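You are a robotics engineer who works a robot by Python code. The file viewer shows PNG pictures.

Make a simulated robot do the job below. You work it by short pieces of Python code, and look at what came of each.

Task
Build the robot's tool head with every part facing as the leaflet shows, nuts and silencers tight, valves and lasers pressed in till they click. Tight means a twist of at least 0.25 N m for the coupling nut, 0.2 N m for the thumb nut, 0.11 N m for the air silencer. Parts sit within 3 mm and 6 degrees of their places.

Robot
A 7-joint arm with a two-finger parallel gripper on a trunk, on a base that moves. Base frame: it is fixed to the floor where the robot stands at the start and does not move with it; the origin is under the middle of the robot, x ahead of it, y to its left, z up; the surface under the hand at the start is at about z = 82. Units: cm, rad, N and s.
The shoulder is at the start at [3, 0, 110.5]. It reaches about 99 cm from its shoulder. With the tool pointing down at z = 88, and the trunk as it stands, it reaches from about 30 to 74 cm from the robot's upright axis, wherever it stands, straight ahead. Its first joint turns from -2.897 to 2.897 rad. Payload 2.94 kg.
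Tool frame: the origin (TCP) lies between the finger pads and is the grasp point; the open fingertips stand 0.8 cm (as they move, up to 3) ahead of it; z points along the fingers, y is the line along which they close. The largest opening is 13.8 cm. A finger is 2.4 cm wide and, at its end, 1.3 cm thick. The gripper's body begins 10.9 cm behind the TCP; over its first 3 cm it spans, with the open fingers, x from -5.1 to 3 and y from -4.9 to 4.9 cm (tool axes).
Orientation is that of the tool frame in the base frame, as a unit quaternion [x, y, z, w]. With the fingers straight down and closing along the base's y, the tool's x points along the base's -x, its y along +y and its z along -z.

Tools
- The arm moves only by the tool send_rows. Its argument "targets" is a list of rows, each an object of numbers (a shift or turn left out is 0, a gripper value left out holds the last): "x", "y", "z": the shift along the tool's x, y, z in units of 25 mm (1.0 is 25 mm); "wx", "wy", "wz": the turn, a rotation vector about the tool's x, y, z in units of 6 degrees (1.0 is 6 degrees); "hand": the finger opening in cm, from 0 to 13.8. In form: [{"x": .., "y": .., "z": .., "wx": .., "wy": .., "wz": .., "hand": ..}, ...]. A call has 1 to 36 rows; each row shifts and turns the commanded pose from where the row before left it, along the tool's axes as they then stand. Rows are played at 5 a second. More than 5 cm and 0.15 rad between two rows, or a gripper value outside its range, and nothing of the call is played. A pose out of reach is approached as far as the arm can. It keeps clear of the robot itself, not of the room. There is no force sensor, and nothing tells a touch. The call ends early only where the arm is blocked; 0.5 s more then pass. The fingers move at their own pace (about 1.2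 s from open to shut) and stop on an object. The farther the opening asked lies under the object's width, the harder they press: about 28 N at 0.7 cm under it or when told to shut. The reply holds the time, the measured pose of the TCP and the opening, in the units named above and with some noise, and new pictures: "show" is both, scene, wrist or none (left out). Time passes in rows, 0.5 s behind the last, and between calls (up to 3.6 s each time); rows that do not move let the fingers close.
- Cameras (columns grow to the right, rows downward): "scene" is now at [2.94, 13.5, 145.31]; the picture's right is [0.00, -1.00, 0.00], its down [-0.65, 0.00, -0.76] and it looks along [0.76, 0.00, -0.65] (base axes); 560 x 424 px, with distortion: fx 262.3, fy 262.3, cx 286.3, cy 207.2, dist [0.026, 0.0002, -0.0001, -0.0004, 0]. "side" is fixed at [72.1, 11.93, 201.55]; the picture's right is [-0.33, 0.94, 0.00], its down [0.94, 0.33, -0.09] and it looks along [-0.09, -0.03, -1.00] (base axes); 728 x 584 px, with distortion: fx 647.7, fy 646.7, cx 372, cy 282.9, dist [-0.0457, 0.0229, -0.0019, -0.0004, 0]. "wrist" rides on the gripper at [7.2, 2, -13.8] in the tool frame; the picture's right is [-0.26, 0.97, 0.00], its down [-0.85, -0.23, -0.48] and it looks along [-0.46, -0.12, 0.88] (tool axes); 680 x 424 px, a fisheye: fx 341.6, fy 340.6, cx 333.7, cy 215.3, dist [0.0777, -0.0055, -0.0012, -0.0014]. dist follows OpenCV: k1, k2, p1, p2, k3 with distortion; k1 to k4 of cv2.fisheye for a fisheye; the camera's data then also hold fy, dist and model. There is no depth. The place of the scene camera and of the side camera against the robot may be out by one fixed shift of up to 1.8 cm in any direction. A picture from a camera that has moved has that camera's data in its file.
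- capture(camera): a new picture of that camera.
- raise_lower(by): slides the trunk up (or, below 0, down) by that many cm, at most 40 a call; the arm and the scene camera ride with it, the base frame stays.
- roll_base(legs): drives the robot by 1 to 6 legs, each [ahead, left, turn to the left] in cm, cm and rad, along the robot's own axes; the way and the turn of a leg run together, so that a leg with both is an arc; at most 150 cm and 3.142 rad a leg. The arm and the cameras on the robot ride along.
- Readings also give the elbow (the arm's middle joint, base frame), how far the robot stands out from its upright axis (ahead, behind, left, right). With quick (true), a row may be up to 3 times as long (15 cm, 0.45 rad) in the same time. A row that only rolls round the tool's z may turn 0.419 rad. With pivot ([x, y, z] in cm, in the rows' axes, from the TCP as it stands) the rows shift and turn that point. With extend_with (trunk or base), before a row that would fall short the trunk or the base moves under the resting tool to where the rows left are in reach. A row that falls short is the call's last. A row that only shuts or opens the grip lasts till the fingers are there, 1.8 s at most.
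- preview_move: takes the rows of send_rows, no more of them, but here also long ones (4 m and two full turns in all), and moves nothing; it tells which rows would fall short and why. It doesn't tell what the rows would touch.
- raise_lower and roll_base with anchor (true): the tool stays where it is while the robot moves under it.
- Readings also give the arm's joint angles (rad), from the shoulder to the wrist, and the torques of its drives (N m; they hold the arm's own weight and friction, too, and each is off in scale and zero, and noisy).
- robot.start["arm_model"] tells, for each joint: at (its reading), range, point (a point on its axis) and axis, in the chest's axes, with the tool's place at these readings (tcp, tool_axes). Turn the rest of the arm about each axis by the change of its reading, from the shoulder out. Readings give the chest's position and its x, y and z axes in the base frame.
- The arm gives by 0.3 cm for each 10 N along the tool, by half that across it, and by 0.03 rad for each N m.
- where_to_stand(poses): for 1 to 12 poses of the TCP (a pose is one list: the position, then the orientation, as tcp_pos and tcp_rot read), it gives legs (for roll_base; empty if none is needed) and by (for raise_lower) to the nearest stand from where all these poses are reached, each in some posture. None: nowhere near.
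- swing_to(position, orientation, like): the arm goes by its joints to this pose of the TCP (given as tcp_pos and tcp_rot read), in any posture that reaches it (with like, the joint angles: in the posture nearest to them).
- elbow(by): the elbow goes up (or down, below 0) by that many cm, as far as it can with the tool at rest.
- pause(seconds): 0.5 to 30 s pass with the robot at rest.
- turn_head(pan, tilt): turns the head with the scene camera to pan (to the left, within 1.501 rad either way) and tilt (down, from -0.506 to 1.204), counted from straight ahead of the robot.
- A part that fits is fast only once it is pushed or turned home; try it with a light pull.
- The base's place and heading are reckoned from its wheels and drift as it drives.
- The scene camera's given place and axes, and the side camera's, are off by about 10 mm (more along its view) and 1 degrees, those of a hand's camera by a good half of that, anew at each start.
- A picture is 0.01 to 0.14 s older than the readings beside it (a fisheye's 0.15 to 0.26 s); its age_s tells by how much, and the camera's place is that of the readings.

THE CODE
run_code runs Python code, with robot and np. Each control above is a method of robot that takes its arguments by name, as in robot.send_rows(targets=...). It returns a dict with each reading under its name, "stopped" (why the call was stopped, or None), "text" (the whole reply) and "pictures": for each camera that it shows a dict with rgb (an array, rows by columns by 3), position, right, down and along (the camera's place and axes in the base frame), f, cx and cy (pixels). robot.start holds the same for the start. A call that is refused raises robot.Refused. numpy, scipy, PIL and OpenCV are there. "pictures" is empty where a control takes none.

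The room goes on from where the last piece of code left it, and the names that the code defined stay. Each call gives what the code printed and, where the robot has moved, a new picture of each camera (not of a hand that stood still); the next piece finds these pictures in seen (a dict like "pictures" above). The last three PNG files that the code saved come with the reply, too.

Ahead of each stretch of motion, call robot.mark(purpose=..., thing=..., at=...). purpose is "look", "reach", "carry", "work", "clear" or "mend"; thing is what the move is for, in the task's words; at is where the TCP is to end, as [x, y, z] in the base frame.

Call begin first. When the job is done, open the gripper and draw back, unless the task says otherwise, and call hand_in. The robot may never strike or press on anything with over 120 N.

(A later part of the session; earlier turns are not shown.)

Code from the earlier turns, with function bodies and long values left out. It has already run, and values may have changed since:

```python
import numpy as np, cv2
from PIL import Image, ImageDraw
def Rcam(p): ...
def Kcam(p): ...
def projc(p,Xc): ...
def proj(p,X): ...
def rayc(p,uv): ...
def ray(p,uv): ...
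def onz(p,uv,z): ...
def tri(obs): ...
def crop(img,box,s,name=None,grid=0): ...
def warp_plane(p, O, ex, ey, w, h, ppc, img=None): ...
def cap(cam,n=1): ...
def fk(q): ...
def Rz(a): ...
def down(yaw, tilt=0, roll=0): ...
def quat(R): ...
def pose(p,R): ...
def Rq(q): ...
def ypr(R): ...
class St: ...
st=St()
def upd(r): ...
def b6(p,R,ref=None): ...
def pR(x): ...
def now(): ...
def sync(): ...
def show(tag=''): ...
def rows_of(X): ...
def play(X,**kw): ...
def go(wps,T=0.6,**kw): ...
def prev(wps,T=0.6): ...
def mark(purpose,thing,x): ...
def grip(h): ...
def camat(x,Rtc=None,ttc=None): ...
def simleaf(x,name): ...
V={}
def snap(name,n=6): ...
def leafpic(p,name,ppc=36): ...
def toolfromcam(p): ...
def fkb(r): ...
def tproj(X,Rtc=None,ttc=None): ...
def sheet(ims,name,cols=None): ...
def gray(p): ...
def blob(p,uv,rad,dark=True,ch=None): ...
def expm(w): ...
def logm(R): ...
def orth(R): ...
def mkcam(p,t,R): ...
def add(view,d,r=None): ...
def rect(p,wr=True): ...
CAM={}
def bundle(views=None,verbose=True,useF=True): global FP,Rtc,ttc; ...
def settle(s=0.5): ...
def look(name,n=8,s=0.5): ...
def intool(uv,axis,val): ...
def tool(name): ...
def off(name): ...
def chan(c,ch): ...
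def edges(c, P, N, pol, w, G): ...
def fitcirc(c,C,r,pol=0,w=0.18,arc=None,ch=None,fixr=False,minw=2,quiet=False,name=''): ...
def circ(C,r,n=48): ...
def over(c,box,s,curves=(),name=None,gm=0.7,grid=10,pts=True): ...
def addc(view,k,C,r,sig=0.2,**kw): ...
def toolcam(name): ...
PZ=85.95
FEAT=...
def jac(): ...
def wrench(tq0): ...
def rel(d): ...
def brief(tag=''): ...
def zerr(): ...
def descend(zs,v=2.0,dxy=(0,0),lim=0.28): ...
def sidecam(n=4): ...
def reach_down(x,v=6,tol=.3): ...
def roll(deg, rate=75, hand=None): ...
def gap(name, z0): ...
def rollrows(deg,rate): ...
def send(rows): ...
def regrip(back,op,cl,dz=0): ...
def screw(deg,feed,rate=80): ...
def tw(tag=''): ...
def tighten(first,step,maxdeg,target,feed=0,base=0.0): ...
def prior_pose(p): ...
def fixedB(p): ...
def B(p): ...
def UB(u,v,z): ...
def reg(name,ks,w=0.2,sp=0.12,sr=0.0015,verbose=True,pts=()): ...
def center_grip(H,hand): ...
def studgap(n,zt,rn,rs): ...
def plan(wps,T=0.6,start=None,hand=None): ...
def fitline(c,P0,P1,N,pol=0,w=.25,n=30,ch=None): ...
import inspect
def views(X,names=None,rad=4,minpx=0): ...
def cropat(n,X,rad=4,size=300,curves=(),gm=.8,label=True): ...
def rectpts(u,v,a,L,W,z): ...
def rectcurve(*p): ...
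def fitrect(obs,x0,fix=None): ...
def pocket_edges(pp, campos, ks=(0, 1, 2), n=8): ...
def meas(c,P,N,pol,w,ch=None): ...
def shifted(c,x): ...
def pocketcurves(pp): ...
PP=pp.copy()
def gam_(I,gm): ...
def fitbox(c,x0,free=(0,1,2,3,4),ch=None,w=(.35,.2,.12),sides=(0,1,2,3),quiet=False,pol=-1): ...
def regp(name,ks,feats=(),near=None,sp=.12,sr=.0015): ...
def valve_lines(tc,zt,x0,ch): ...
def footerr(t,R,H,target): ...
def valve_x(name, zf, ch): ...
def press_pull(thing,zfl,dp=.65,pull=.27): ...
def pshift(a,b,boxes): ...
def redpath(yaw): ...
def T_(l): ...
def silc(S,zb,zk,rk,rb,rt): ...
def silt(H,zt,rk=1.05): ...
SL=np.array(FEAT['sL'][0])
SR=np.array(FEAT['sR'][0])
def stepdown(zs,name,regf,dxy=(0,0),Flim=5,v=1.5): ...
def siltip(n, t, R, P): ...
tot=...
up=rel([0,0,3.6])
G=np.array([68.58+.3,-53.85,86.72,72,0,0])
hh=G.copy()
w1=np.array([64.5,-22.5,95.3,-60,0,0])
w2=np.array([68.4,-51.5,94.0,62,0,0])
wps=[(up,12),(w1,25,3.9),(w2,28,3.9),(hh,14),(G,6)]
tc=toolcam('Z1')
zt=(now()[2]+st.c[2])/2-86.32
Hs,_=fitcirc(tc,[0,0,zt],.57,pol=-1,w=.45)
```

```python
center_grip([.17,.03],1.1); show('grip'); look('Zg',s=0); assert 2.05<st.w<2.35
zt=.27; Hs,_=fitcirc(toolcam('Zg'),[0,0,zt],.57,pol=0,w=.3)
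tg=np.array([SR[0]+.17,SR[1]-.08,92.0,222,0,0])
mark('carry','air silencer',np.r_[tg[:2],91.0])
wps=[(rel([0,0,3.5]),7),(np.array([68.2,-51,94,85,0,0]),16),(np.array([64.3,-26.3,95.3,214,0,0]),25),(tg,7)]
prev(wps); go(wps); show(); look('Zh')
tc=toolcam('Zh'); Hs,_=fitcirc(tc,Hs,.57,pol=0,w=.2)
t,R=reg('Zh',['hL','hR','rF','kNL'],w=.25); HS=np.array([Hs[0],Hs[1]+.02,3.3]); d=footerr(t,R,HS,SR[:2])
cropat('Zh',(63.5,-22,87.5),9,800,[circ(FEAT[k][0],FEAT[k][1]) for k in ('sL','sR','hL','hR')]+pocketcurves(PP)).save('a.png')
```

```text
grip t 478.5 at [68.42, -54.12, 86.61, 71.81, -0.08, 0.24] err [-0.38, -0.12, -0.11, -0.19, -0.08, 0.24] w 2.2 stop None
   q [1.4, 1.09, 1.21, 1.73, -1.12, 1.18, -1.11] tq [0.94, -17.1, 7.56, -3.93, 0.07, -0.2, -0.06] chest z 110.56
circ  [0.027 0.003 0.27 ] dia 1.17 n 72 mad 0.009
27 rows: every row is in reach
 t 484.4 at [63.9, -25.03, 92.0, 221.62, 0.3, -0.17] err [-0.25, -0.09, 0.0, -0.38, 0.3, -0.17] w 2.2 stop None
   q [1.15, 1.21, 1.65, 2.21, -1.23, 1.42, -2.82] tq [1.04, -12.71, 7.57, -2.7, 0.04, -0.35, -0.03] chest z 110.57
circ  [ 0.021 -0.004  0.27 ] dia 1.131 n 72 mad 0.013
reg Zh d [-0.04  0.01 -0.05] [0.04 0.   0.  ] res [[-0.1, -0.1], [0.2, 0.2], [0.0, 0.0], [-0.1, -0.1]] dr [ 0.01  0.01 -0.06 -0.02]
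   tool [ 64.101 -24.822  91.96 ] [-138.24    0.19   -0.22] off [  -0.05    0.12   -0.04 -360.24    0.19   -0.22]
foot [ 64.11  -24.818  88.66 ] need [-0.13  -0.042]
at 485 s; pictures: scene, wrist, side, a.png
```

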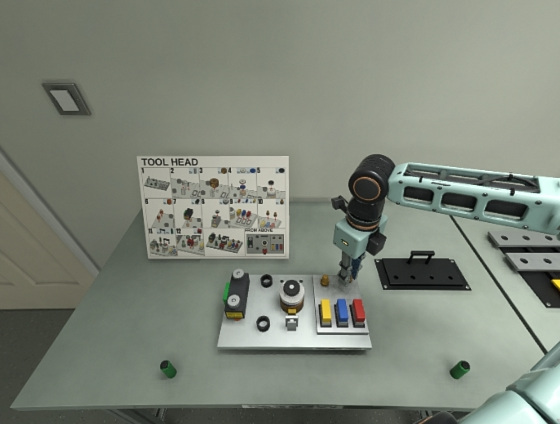

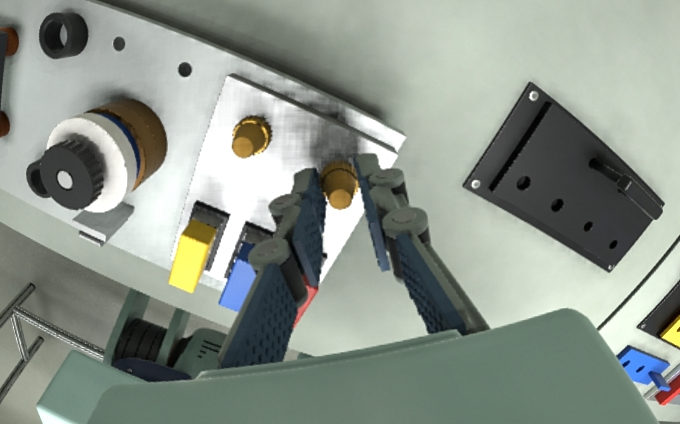

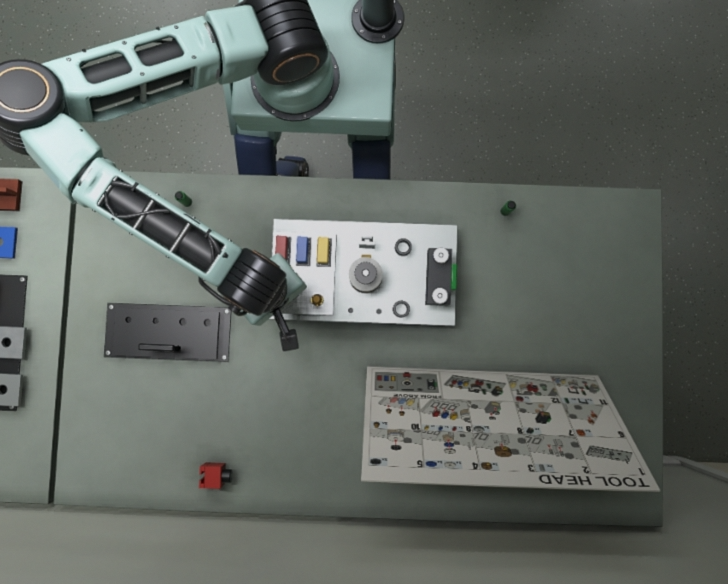

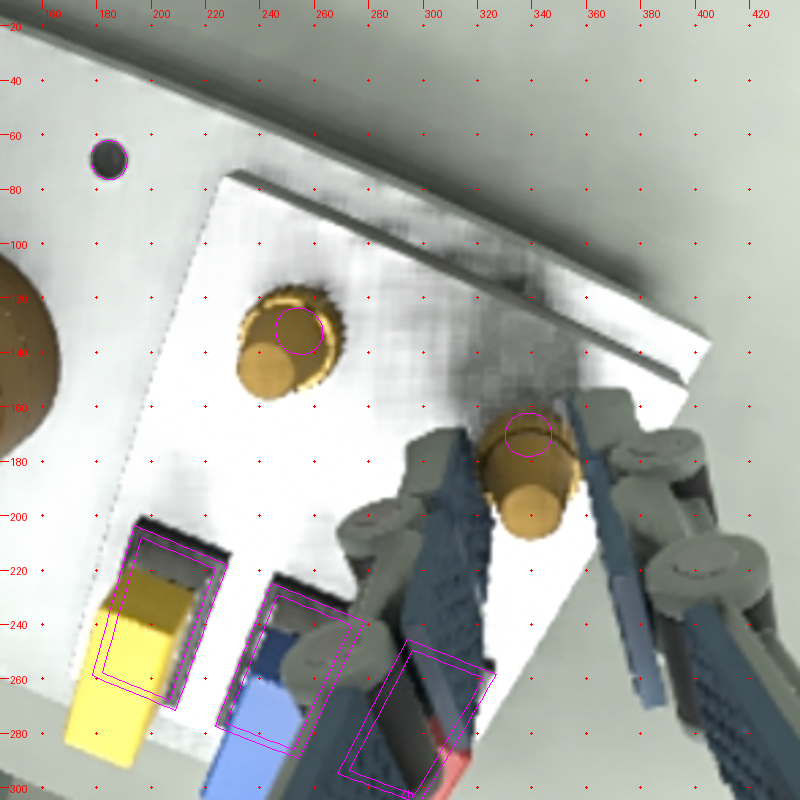

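```python
TQ0=st.tq.copy(); RG=lambda n:reg(n,['hL','hR','rF','kNL'],w=.25,verbose=False)
t,R=stepdown([91.3,90.9],'Zk',RG,dxy=(-.1,-.04))
d=footerr(t,R,HS,SR[:2]); siltip('Zk',t,R,SR)
```

```text
z91.3 at [63.69, -25.03, 91.3, 221.62] err [-0.36, -0.05, -0.0, -0.38, 0.14, -0.21] w 2.2 F [-1.1, -1.2, 1.4, 0.5, -0.3, 0.0] tq7 0.0 
   true z 91.314 over cmd 0.01 xy [ 63.888 -24.873]
z90.9 at [63.8, -25.15, 91.15, 221.52] err [-0.25, -0.17, 0.25, -0.48, 0.04, -0.16] w 2.2 F [1.5, -3.2, 2.9, 0.4, 0.0, 0.0] tq7 -0.02 
   true z 90.977 over cmd 0.08 xy [ 64.006 -24.885]
foot [ 64.02  -24.886  87.677] need [-0.04   0.026]
Zk tip z 90.641 side [ 0.008 -0.016] dia 1.143
at 487 s; pictures: scene, wrist, side
```

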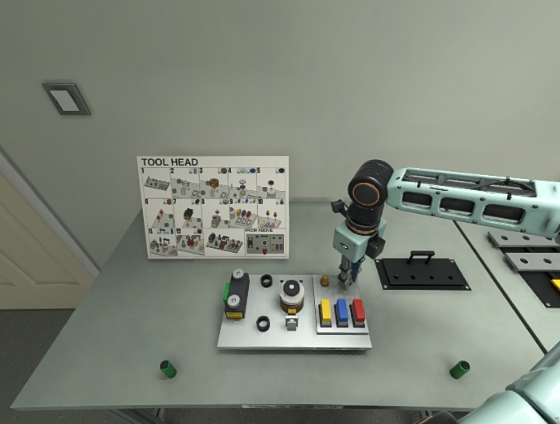

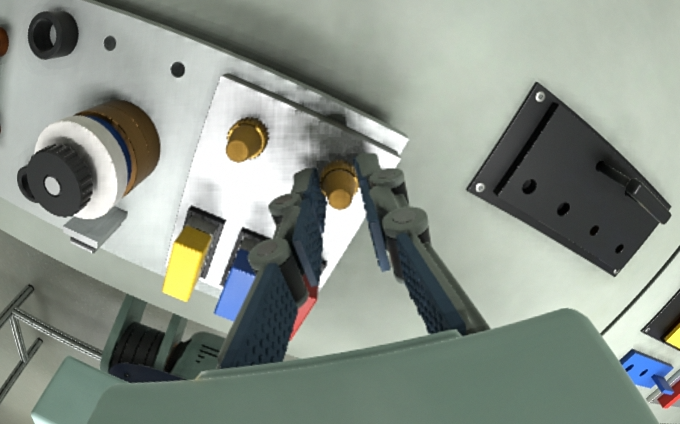

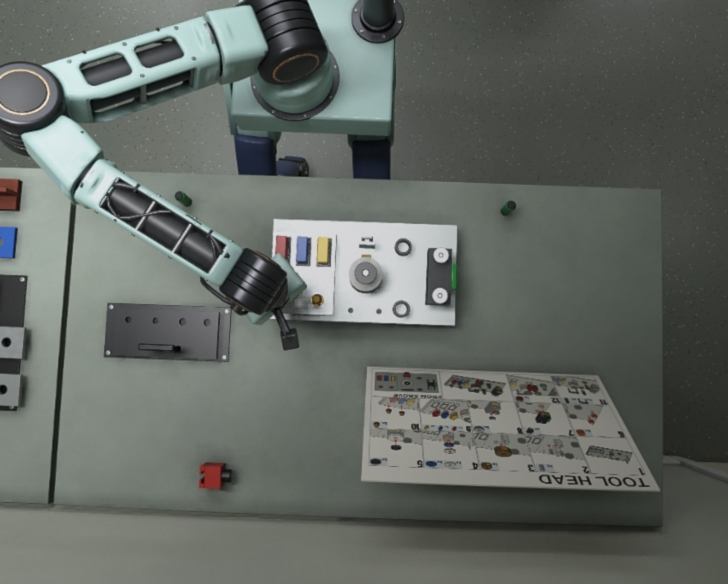

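```python
mark('work','air silencer',np.r_[st.c[:2],90.7])
tighten(365,365,365,.2,feed=.14)
look('Zl',s=.5); t,R=RG('Zl'); print(t); z1=siltip('Zl',t,R,SR)
assert z1<90.6
regrip(366,3.5,1.1,dz=.18); tw('regrip')
tighten(366,366,366,.2,feed=.1)
look('Zm',s=.5); t,R=RG('Zm'); print(t); siltip('Zm',t,R,SR); tw()
```

```text
365 at [63.68, -25.1, 90.83, -143.3] err [-0.37, -0.12, 0.07, -0.3, 0.05, 0.1] w 2.2 q7 2.756 tq7 -0.05
[ 64.00059629 -24.87316659  90.82056174]
Zl tip z 90.478 side [ 0.006 -0.013] dia 1.144
regrip at [63.93, -25.07, 90.98, 223.11] err [-0.12, -0.09, 0.04, 0.11, 0.04, -0.16] w 2.2 q7 -2.833 tq7 -0.06
366 at [63.79, -25.17, 90.73, -143.56] err [-0.26, -0.19, -0.11, -0.56, -0.31, -0.1] w 2.2 q7 2.766 tq7 0.0
[ 64.06396946 -24.84091487  90.77723299]
Zm tip z 90.373 side [ 0.003 -0.008] dia 1.108
 at [63.79, -25.17, 90.73, -143.56] err [-0.26, -0.19, -0.11, -0.56, -0.21, -0.15] w 2.2 q7 2.766 tq7 0.0
at 504 s; pictures: scene, wrist, side
```

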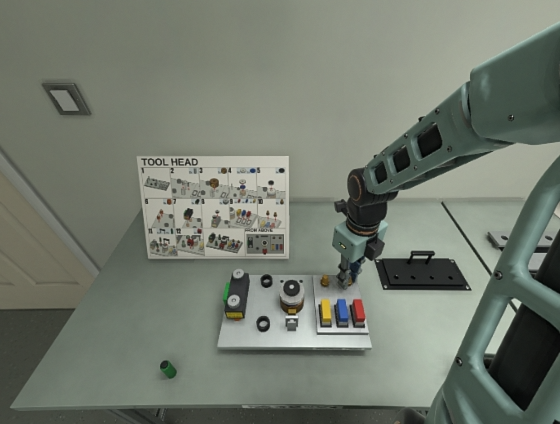

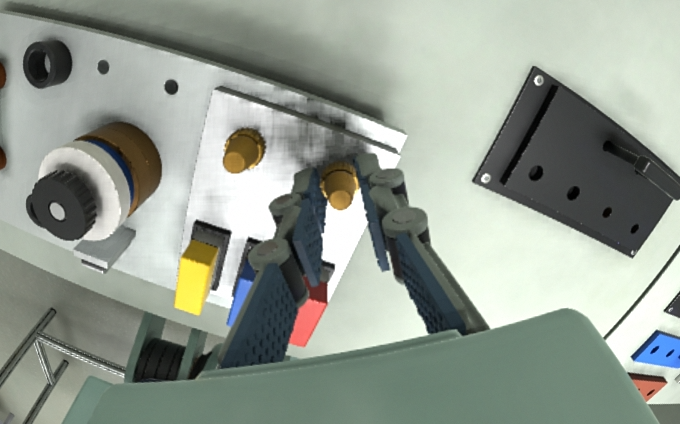

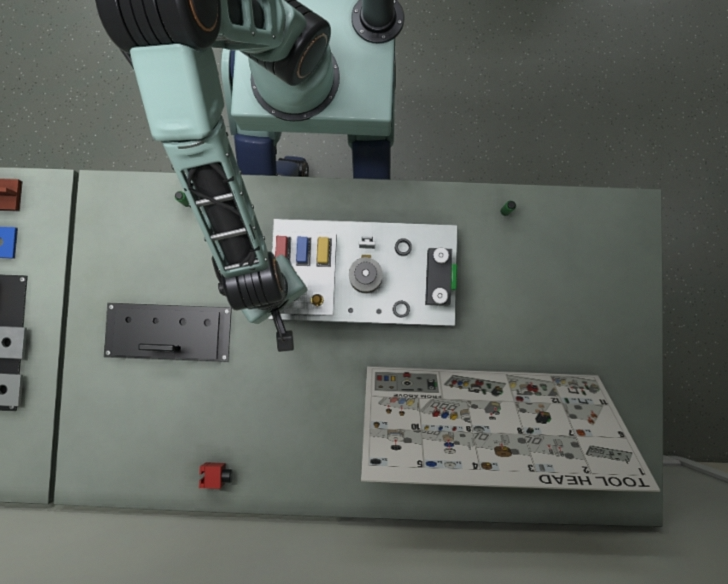

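```python
regrip(366,3.5,1.1,dz=.0); tw('regrip')
tot=tighten(290,24,370,.22,feed=.06,base=-.04); print(tot)
look('Zn',s=0); tw()
```

```text
regrip at [63.9, -25.06, 90.75, 222.7] err [-0.15, -0.08, -0.09, -0.3, 0.1, -0.06] w 2.17 q7 -2.827 tq7 -0.08
290 at [63.83, -25.1, 90.72, -67.61] err [-0.22, -0.12, -0.06, -0.61, -0.04, 0.36] w 2.11 q7 1.649 tq7 -0.11
314 at [63.8, -25.1, 90.72, -91.13] err [-0.25, -0.12, -0.06, -0.13, -0.14, 0.18] w 2.11 q7 2.0 tq7 -0.05
338 at [63.8, -25.1, 90.62, -115.17] err [-0.25, -0.12, -0.16, -0.17, -0.01, 0.16] w 2.11 q7 2.346 tq7 0.14
350.0 at [63.78, -25.1, 90.62, -126.68] err [-0.27, -0.12, -0.16, 0.32, 0.13, 0.19] w 2.17 q7 2.515 tq7 0.33
350.0
 at [63.78, -25.1, 90.62, -126.68] err [-0.27, -0.12, -0.16, 0.32, 0.13, 0.19] w 2.17 q7 2.515 tq7 0.33
at 517 s; pictures: scene, wrist, side
```

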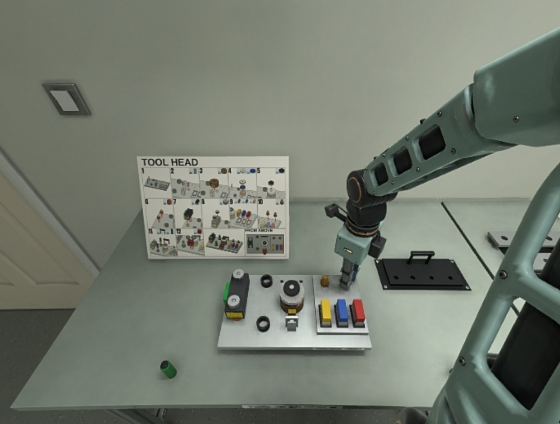

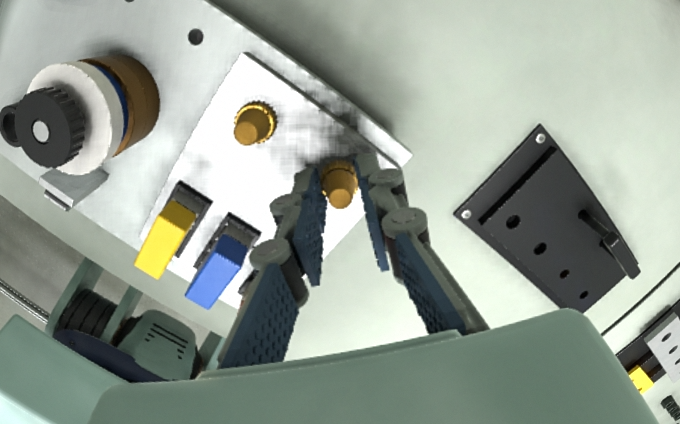

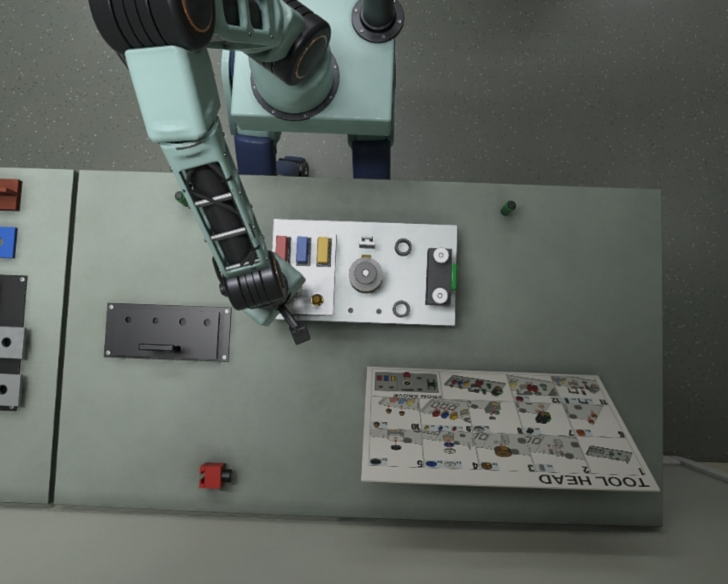

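```python
for X in [(46,14.7,85),(46.19,-44.9,85),(79,12,88),(78,-4,87)]:
    print(X,[(round(d),n,u.tolist()) for d,n,u in views(X)][:14])
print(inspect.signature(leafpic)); print([k for k in V if k not in CAM])
def leafrect(n,ppc=30):
    c=CAM[n]; O=np.array([75.3,31.8,82.3]); ev=np.array([0,-1.,0]); eu=np.array([15.2,0,26.1]); Hh=np.linalg.norm(eu); eu/=Hh
    xx,yy=np.meshgrid(np.arange(int(42*ppc))/ppc,Hh-np.arange(int(Hh*ppc))/ppc); X=O+xx[...,None]*ev+yy[...,None]*eu
    uv=proj(c,X.reshape(-1,3)).reshape(*xx.shape,2).astype(np.float32)
    return Image.fromarray(cv2.remap(c['rgb'].astype(np.uint8),uv[...,0],uv[...,1],cv2.INTER_CUBIC))
leafrect('L1',34).save('a.png')
sheet([cropat(n,(46,14.7,84.8),4.5,330) for d,n,u in views((46,14.7,85))[:4]]+[cropat(n,(46.19,-44.9,84.8),4.5,330) for d,n,u in views((46.19,-44.9,85))[:4]],'b.png',4)
```

```text
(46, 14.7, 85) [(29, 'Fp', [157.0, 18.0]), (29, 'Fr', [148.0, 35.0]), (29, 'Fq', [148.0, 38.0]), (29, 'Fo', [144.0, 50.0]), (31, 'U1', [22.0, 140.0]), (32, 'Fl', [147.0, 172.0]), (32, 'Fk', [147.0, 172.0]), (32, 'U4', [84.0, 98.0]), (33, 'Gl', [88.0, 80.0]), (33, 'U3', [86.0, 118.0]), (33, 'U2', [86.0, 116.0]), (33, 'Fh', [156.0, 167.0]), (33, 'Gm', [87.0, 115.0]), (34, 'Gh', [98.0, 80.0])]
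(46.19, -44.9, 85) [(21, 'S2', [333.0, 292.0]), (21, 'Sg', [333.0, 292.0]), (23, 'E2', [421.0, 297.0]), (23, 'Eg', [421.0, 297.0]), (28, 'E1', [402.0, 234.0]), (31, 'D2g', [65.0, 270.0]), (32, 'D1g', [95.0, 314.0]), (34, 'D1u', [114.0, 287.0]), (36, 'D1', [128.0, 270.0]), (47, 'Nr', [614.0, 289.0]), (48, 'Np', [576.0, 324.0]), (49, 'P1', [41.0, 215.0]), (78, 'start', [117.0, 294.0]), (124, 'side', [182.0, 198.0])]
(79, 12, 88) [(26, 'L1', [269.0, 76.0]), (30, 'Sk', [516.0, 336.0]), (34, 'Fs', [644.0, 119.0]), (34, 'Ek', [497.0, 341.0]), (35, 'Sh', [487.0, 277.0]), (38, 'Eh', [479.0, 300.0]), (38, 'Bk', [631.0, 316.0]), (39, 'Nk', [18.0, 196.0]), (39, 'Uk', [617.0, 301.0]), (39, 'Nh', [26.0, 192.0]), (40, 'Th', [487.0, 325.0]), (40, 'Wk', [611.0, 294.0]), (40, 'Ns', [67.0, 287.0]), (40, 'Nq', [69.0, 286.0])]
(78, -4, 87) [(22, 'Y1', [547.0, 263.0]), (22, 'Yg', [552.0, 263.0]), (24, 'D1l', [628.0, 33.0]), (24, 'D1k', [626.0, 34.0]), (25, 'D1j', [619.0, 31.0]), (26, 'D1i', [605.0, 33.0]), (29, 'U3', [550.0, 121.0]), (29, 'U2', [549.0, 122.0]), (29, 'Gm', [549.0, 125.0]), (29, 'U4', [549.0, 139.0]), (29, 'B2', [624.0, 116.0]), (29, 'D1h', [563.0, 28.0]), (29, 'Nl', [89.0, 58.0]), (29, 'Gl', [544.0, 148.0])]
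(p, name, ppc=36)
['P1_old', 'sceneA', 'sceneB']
at 517 s; pictures: a.png, b.png
```

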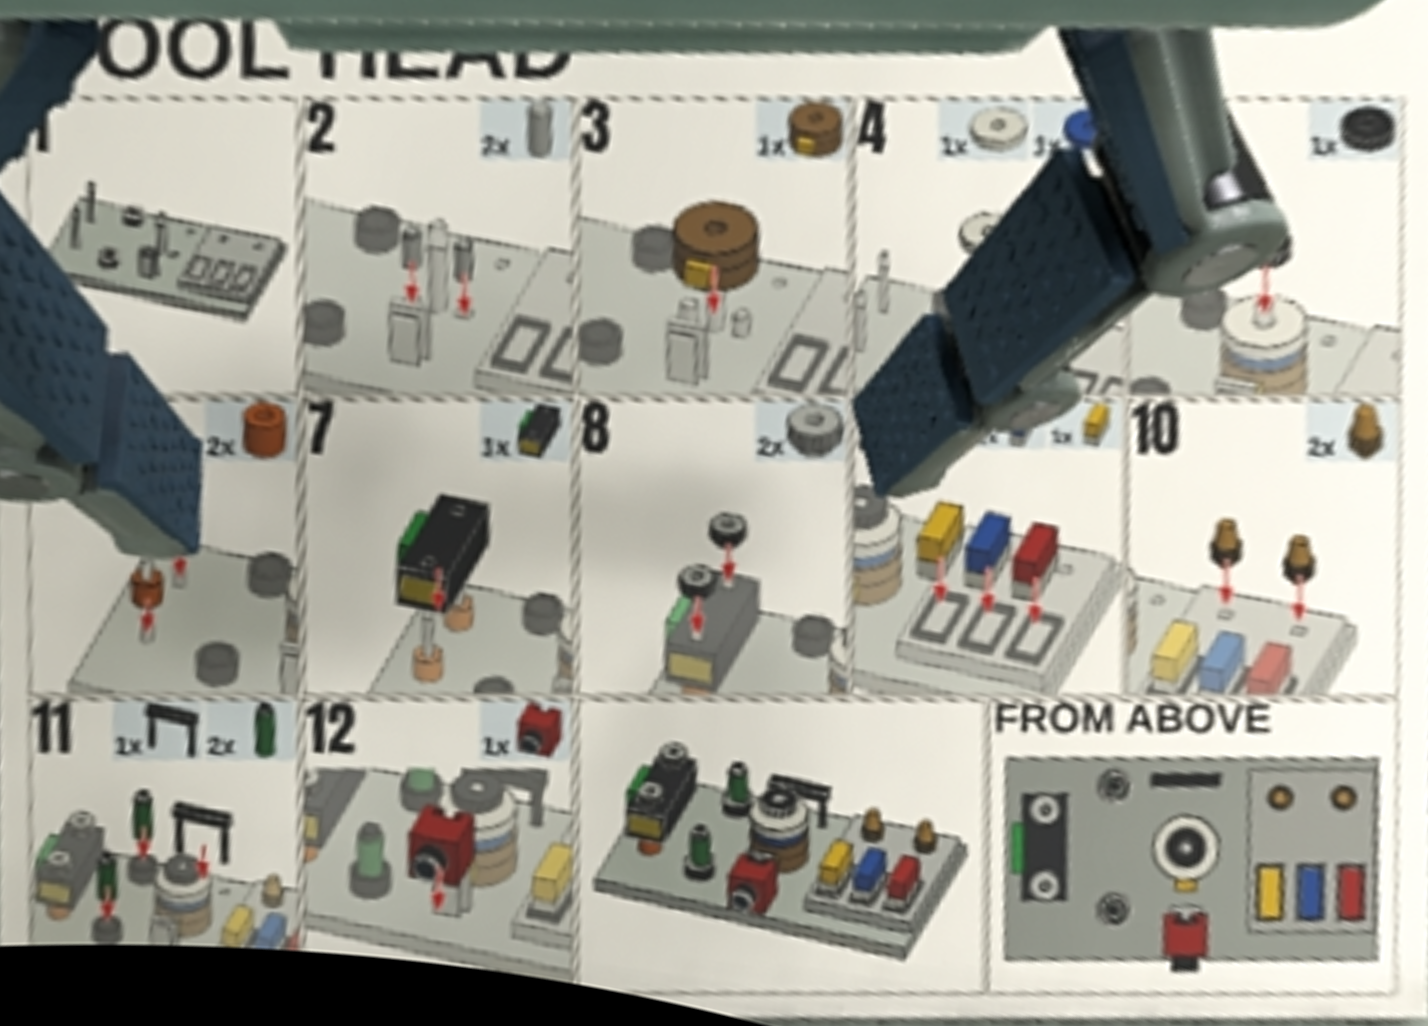

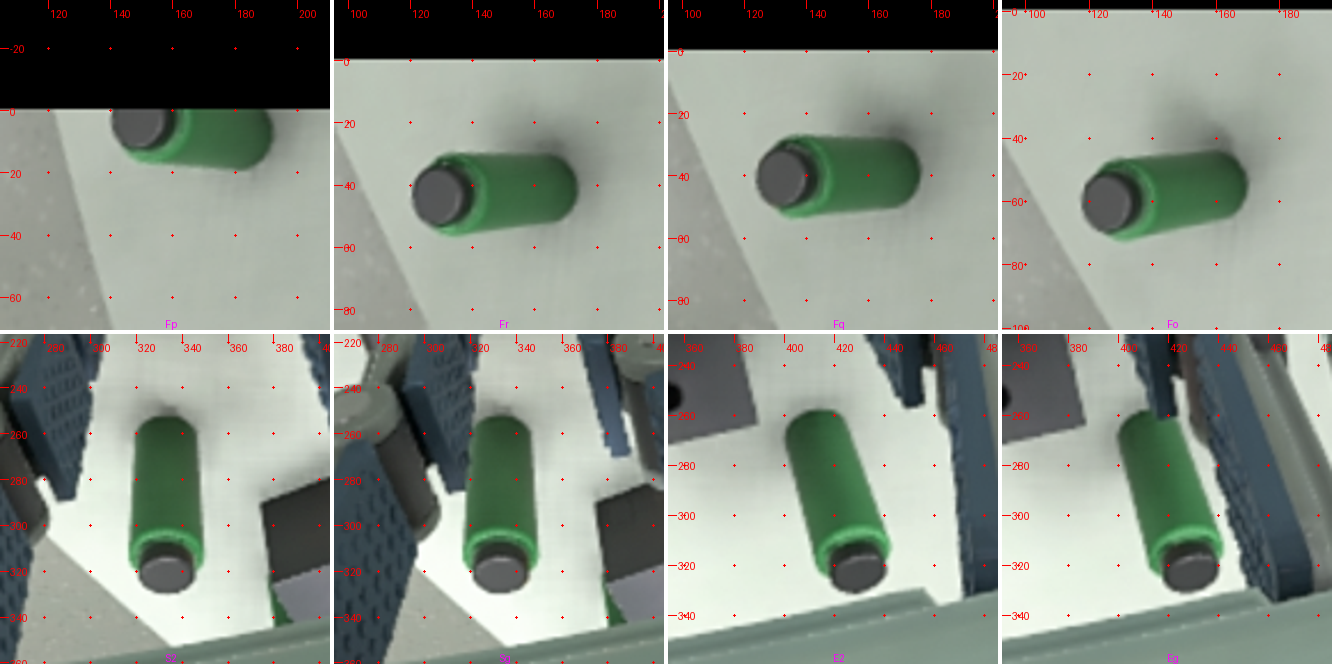

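```python
L2=T_([('S2',(333,321)),('E2',(429.5,323))]+[('D1',tuple(proj(CAM['D1'],np.array([46.19,-44.9,87.43]))[0]))])
for n in ('S2','E2','E1','D2g','D1u'):
    C,r=fitcirc(CAM[n],[46.19,-44.9,87.43],.65,pol=0,w=.25,name=n)
L1=T_([('Fr',(129,43.5)),('Fq',(131.5,40.5)),('Fo',(125.8,60.5))]+[(n,tuple(proj(CAM[n],fitcirc(CAM[n],[46.0,14.7,87.43],.65,pol=0,w=.5,name=n)[0])[0])) for n in ('U4','Fl')])
def lasc(C,zt=87.43): return [circ([C[0],C[1],zt],.66),circ([C[0],C[1],zt-.6],.9),circ([C[0],C[1],81.97],.9)]
L2=np.array([46.19,-44.9,87.43])
ims=[cropat(n,(46.19,-44.9,84.8),4.5,440,lasc(L2)) for n in('S2','E2','D2g')]+[cropat(n,(46,14.7,84.8),4.5,440,lasc(L1)) for n in('Fr','U4','Fl')]
print(FEAT['rN'],FEAT['rF'])
for k in ('rF','rN'):
    C=np.array(FEAT[k][0]); vs=[n for d,n,u in views(C)]
    print(k,vs[:20])
ims+=[cropat(n,np.array(FEAT['rF'][0]),2.6,440,[circ(FEAT['rF'][0],1.1),circ(np.array(FEAT['rF'][0])*[1,1,0]+[0,0,PZ],1.1),circ(np.array(FEAT['rF'][0])*[1,1,0]+[0,0,PZ],1.55)]) for n in ('Qn','Y1','Qh')]
sheet(ims,'a.png',3)
```

```text
[ 46.16 -44.93  87.4 ] [[-0.1, -0.1], [0.1, 0.1], [0.1, 0.1]]
circ S2 [ 46.138 -45.003  87.43 ] dia 1.319 n 69 mad 0.015
circ E2 [ 46.157 -44.89   87.43 ] dia 1.359 n 66 mad 0.015
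circ E1 [ 46.172 -44.958  87.43 ] dia 1.328 n 61 mad 0.015
circ D2g [ 45.936 -44.965  87.43 ] dia 1.349 n 72 mad 0.024
circ D1u [ 46.033 -44.983  87.43 ] dia 1.384 n 72 mad 0.014
circ U4 [46.149 15.2   87.43 ] dia 1.328 n 72 mad 0.018
circ Fl [45.918 14.544 87.43 ] dia 1.712 n 72 mad 0.054
[45.06 14.92 86.24] [[-0.2, -4.8], [-2.9, 0.9], [-0.4, -5.3], [3.5, 6.9], [0.8, 0.5]]
([53.99, -4.58, 87.6], 1.12, 1) ([64.99, -4.57, 87.55], 1.12, 1)
rF ['D1l', 'D1k', 'Y1', 'Yg', 'D1j', 'D1i', 'Sk', 'Qm', 'Qn', 'Ql', 'Nt', 'Bk', 'Qk', 'Nn', 'Np', 'Nr', 'Qh', 'D1h', 'Uk', 'Tk']
rN ['Bk', 'D2k', 'D1l', 'D1k', 'Sk', 'D1j', 'Tk', 'D2i', 'D1i', 'Uk', 'Ek', 'Wk', 'D1h', 'Bh2', 'Uh', 'Wh', 'Nt', 'Bh', 'Nn', 'Nm']
at 517 s; pictures: a.png
```

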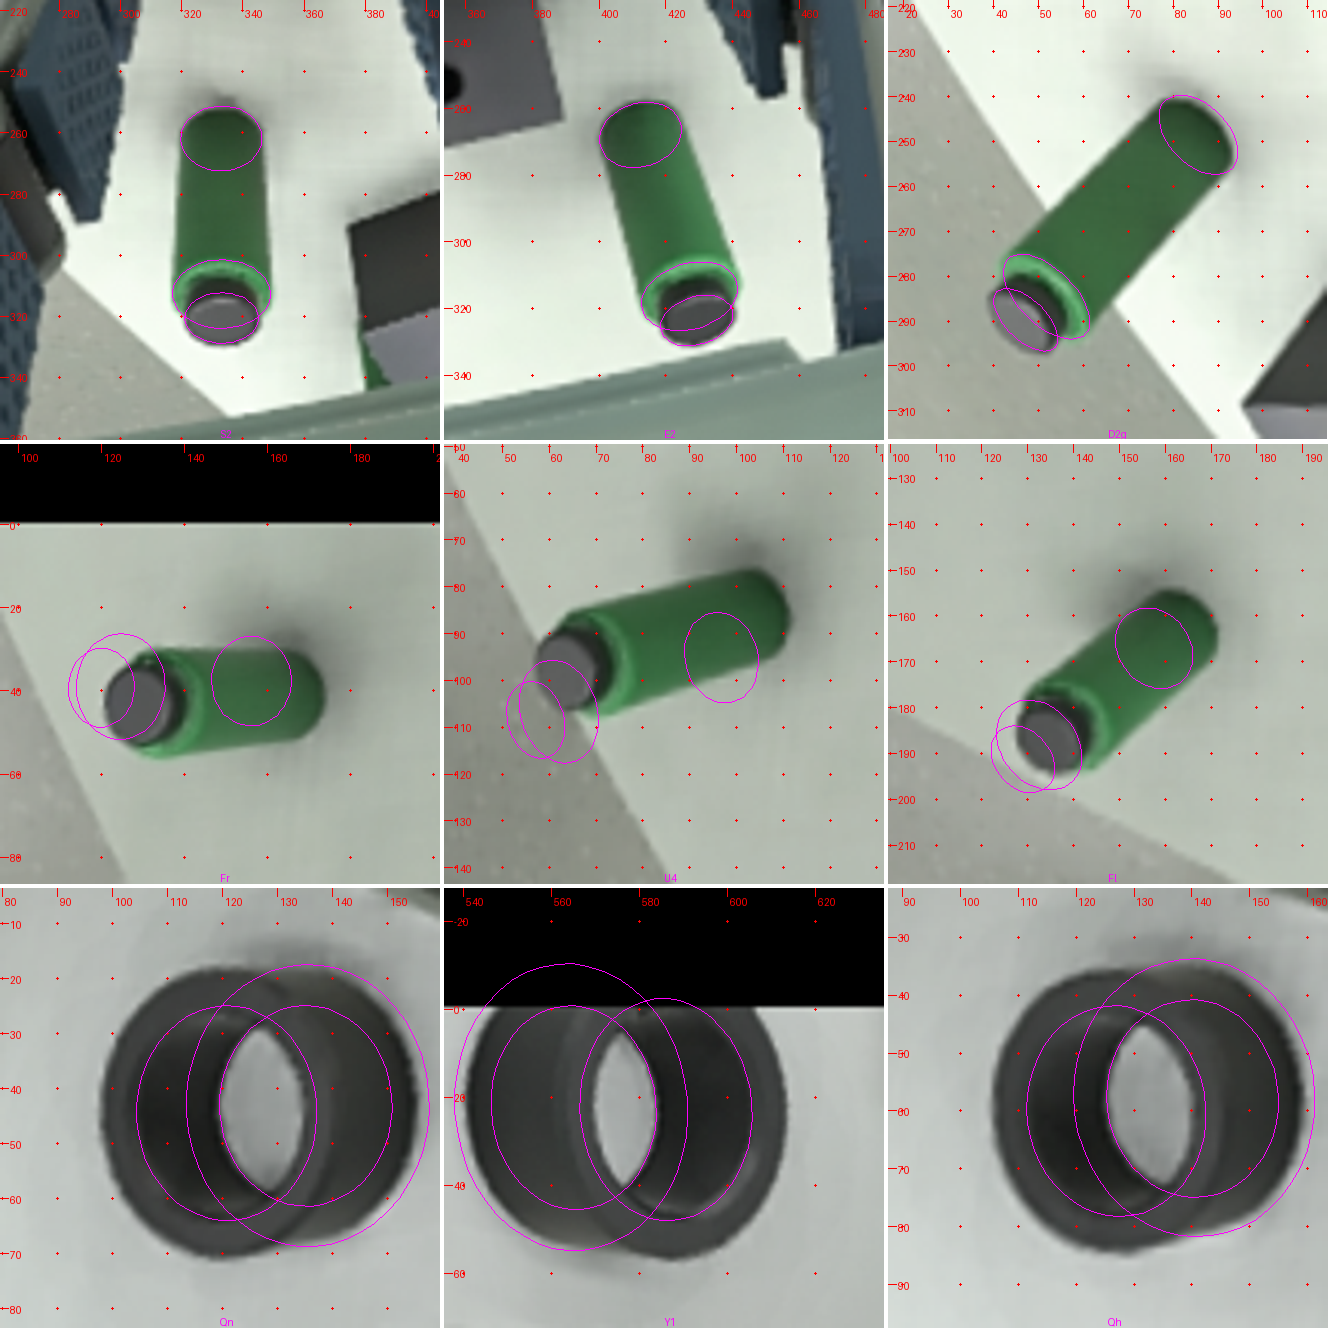

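```python
for n,uv in [('Fr',(129,43.5)),('Fq',(131.5,40.5)),('Fo',(125.8,60.5)),('U4',(63.3,98.8)),('Fl',(135.5,187.3))]: print(n,onz(CAM[n],uv,87.43).round(2))
up=rel([0,0,3.9]); G=np.array([46.15+.3,-44.93,87.62,-75,0,0]); hh=G.copy(); hh[2]=91.8
w1=np.array([62,-27.5,95.6,-120,0,0]); w2=np.array([47.8,-43,94.6,-80,0,0])
wps=[(up,12),(w1,25,3.9),(w2,28,4.4),(hh,14),(G,7)]
prev(wps)
tg=np.array([54,-4.58,93.7,-90,0,0])
prev(wps+[(G+[0,0,6,0,0,0],10),(np.array([49,-36,100.5,-78,0,0]),20),(np.array([53,-8,100.5,-88,0,0]),25),(tg,10)])
```

```text
Fr [45.58 14.3  87.43]
Fq [45.96 14.54 87.43]
Fo [45.56 14.26 87.43]
U4 [46.13 15.15 87.43]
Fl [45.73 14.44 87.43]
16 rows: every row is in reach
31 rows: every row is in reach
at 517 s; pictures: scene, wrist, side
```

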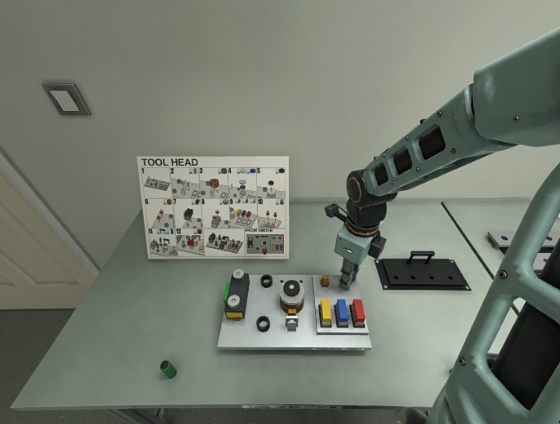

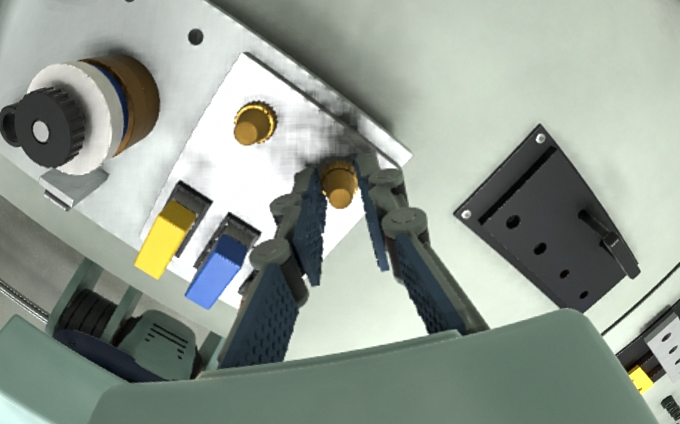

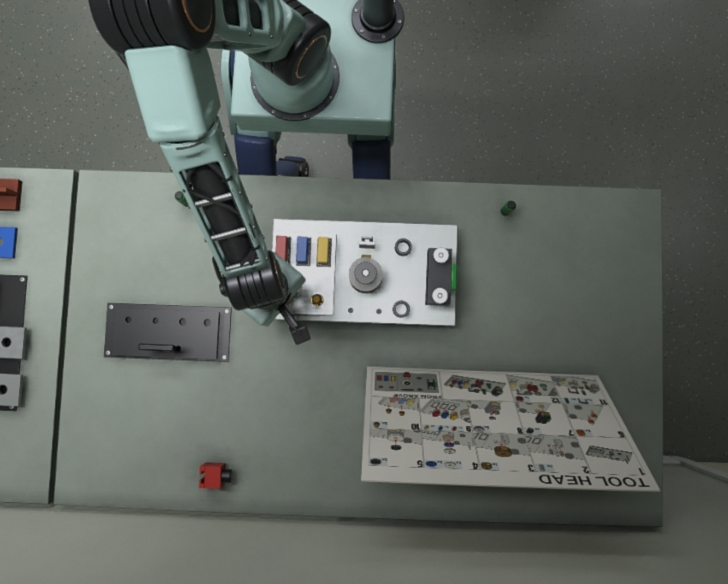

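```python
mark('clear','air silencer',up); grip(3.6)
mark('reach','laser',G)
go(wps); show(); look('K1')
tc=toolcam('K1'); zt=(now()[2]+st.c[2])/2-87.43
Hl,_=fitcirc(tc,intool((339,203),2,zt),.66,pol=0,w=.45)
def last(H,zt): return [circ([H[0],H[1],zt],.66),circ([H[0],H[1],zt+.6],.9),circ([H[0],H[1],zt+5.46],.9)]
CAM['t']=tc; cropat('t',(0,0,zt+2.5),4.0,600,last(Hl,zt)).save('a.png')
```

```text
t 522.2 at [46.21, -44.95, 87.54, -75.3, -0.1, -0.06] err [-0.24, -0.02, -0.08, -0.3, -0.1, -0.06] w 4.45 stop None
   q [1.29, 0.22, 0.5, 2.51, -0.24, 0.45, 0.72] tq [0.41, -8.35, 0.13, -4.3, 0.02, -0.27, -0.02] chest z 110.64
circ  [ 0.1   -0.156  0.145] dia 1.704 n 66 mad 0.025
at 523 s; pictures: scene, wrist, side, a.png
```

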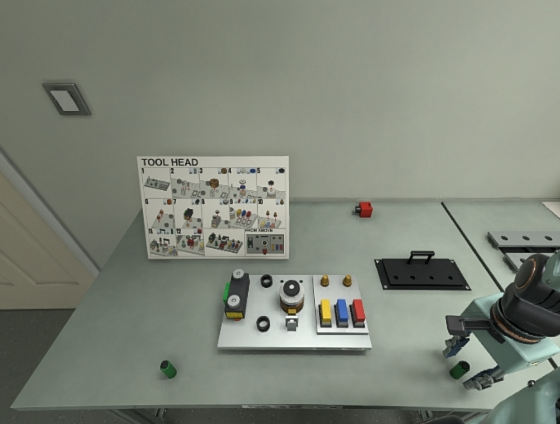

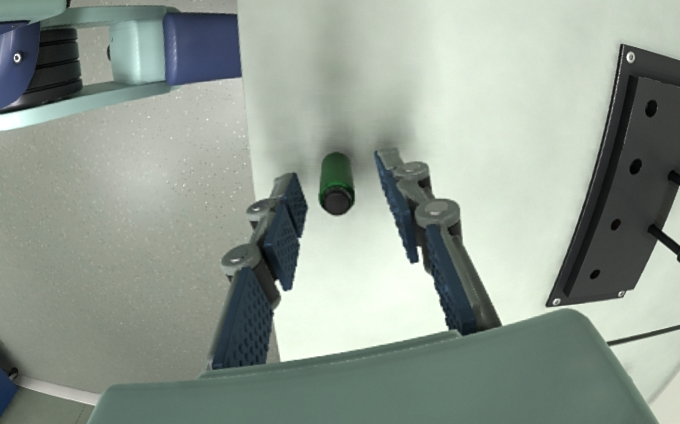

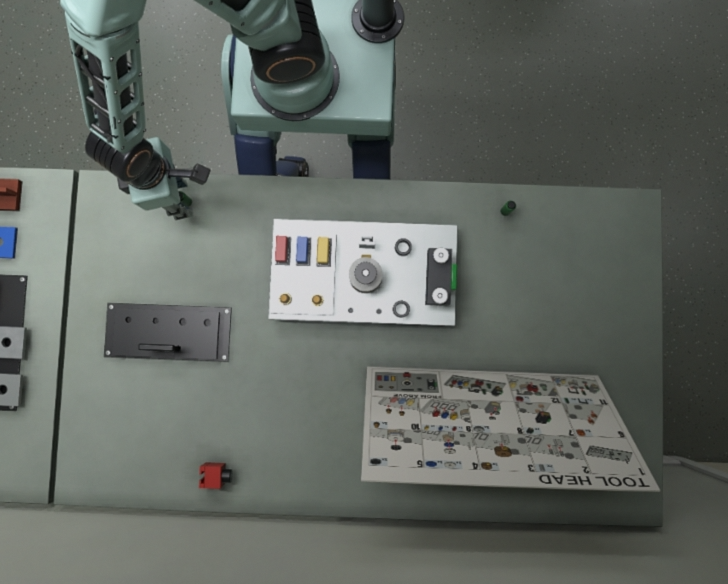

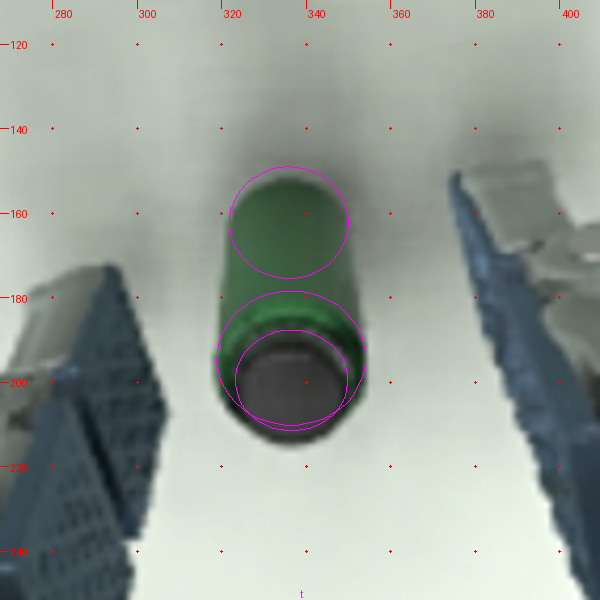

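```python
def laserfit(n,zt,x0=(-.1,-.1),pol=1):
    tc=toolcam(n)
    F_,_=fitcirc(tc,[x0[0],x0[1],zt+5.46],.9,pol=pol,w=.3,arc=[(-80,80)],fixr=True,quiet=True)
    C_,_=fitcirc(tc,[x0[0],x0[1],zt],.7,pol=pol,w=.3,arc=[(140,220)],fixr=True,quiet=True)
    print(n,'foot',F_.round(3),'cap',C_.round(3)); return F_,C_
F_,C_=laserfit('K1',zt)
center_grip([F_[0]*.8,F_[1]],.8); show('grip'); look('Kg',s=0); assert 1.6<st.w<1.95
zt=(now()[2]+st.c[2])/2-87.43
F_,C_=laserfit('Kg',zt,(0,0)); HL=F_.copy()
RN=np.array(FEAT['rN'][0]); RF=np.array(FEAT['rF'][0])
tg=np.array([RN[0]+.08,RN[1]-.08,RN[2]+.55+HL[2],-90,0,0]); tg[:2]-=(down(-90,0,0)@[HL[0],HL[1],0])[:2]
mark('carry','laser',np.r_[tg[:2],PZ+HL[2]])
wps=[(rel([0,0,4]),10),(np.array([48,-38,98.5,-77,0,0]),20),(np.array([52.6,-8,99.0,-88,0,0]),28),(tg+[0,0,2.5,0,0,0],12),(tg,6)]
prev(wps); go(wps); show(); look('Kh')
cropat('Kh',RN,7,800,[circ(RN,1.12),circ(RN,1.5)]).save('a.png')
```

```text
K1 foot [-0.061 -0.218  5.605] cap [-0.059 -0.195  0.145]
grip t 523.6 at [45.89, -45.26, 87.73, -75.3, -0.1, -0.06] err [-0.37, -0.23, 0.11, -0.3, -0.1, -0.06] w 1.88 stop None
   q [1.3, 0.22, 0.5, 2.51, -0.24, 0.44, 0.71] tq [0.17, -8.14, 0.0, -4.48, 0.05, -0.19, -0.02] chest z 110.64
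Kg foot [-0.049 -0.02   5.705] cap [-0.068 -0.01   0.245]
17 rows: every row is in reach
Traceback (most recent call last):
  File "code138", line 14, in <module>
    prev(wps); go(wps); show(); look('Kh')
               ~~^^^^^
Refused: row 8 steps farther than a row can; nothing moved
at 524 s; pictures: scene, wrist, side
```

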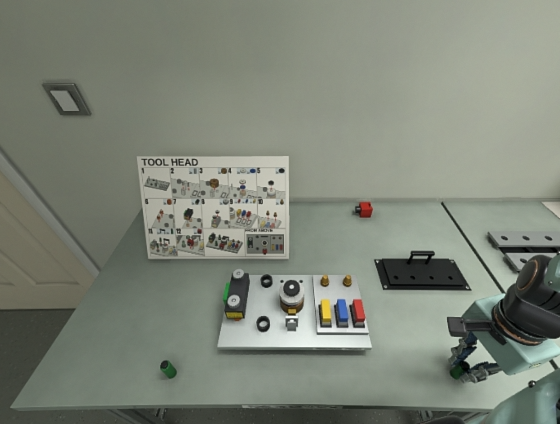

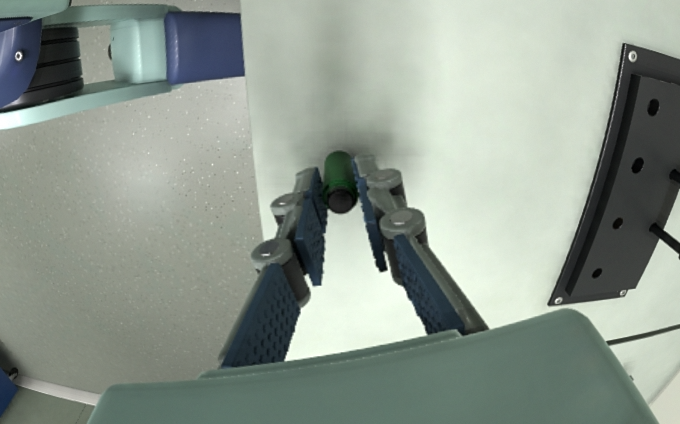

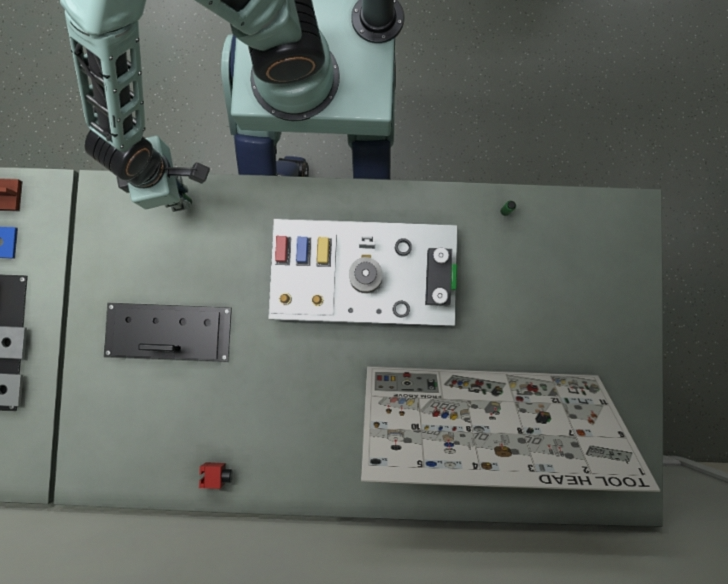

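```python
wps=[(rel([0,0,4]),10),(np.array([48,-38,98.5,-77,0,0]),20),(np.array([52.6,-8,99.0,-88,0,0]),24),(tg+[0,0,2.5,0,0,0],12),(tg,6)]
go(wps); show(); look('Kh')
cropat('Kh',RN,7,800,[circ(RN,1.12),circ(RN,1.5)]).save('a.png')
```

```text
t 528.2 at [54.06, -4.54, 94.03, -90.05, 0.09, 0.07] err [-0.04, 0.07, 0.18, -0.05, 0.09, 0.07] w 1.88 stop None
   q [1.29, -1.14, 1.42, 2.31, 1.15, 1.4, 1.11] tq [0.26, 10.77, -7.93, -3.22, 0.12, -0.27, -0.01] chest z 110.59
at 529 s; pictures: scene, wrist, side, a.png
```

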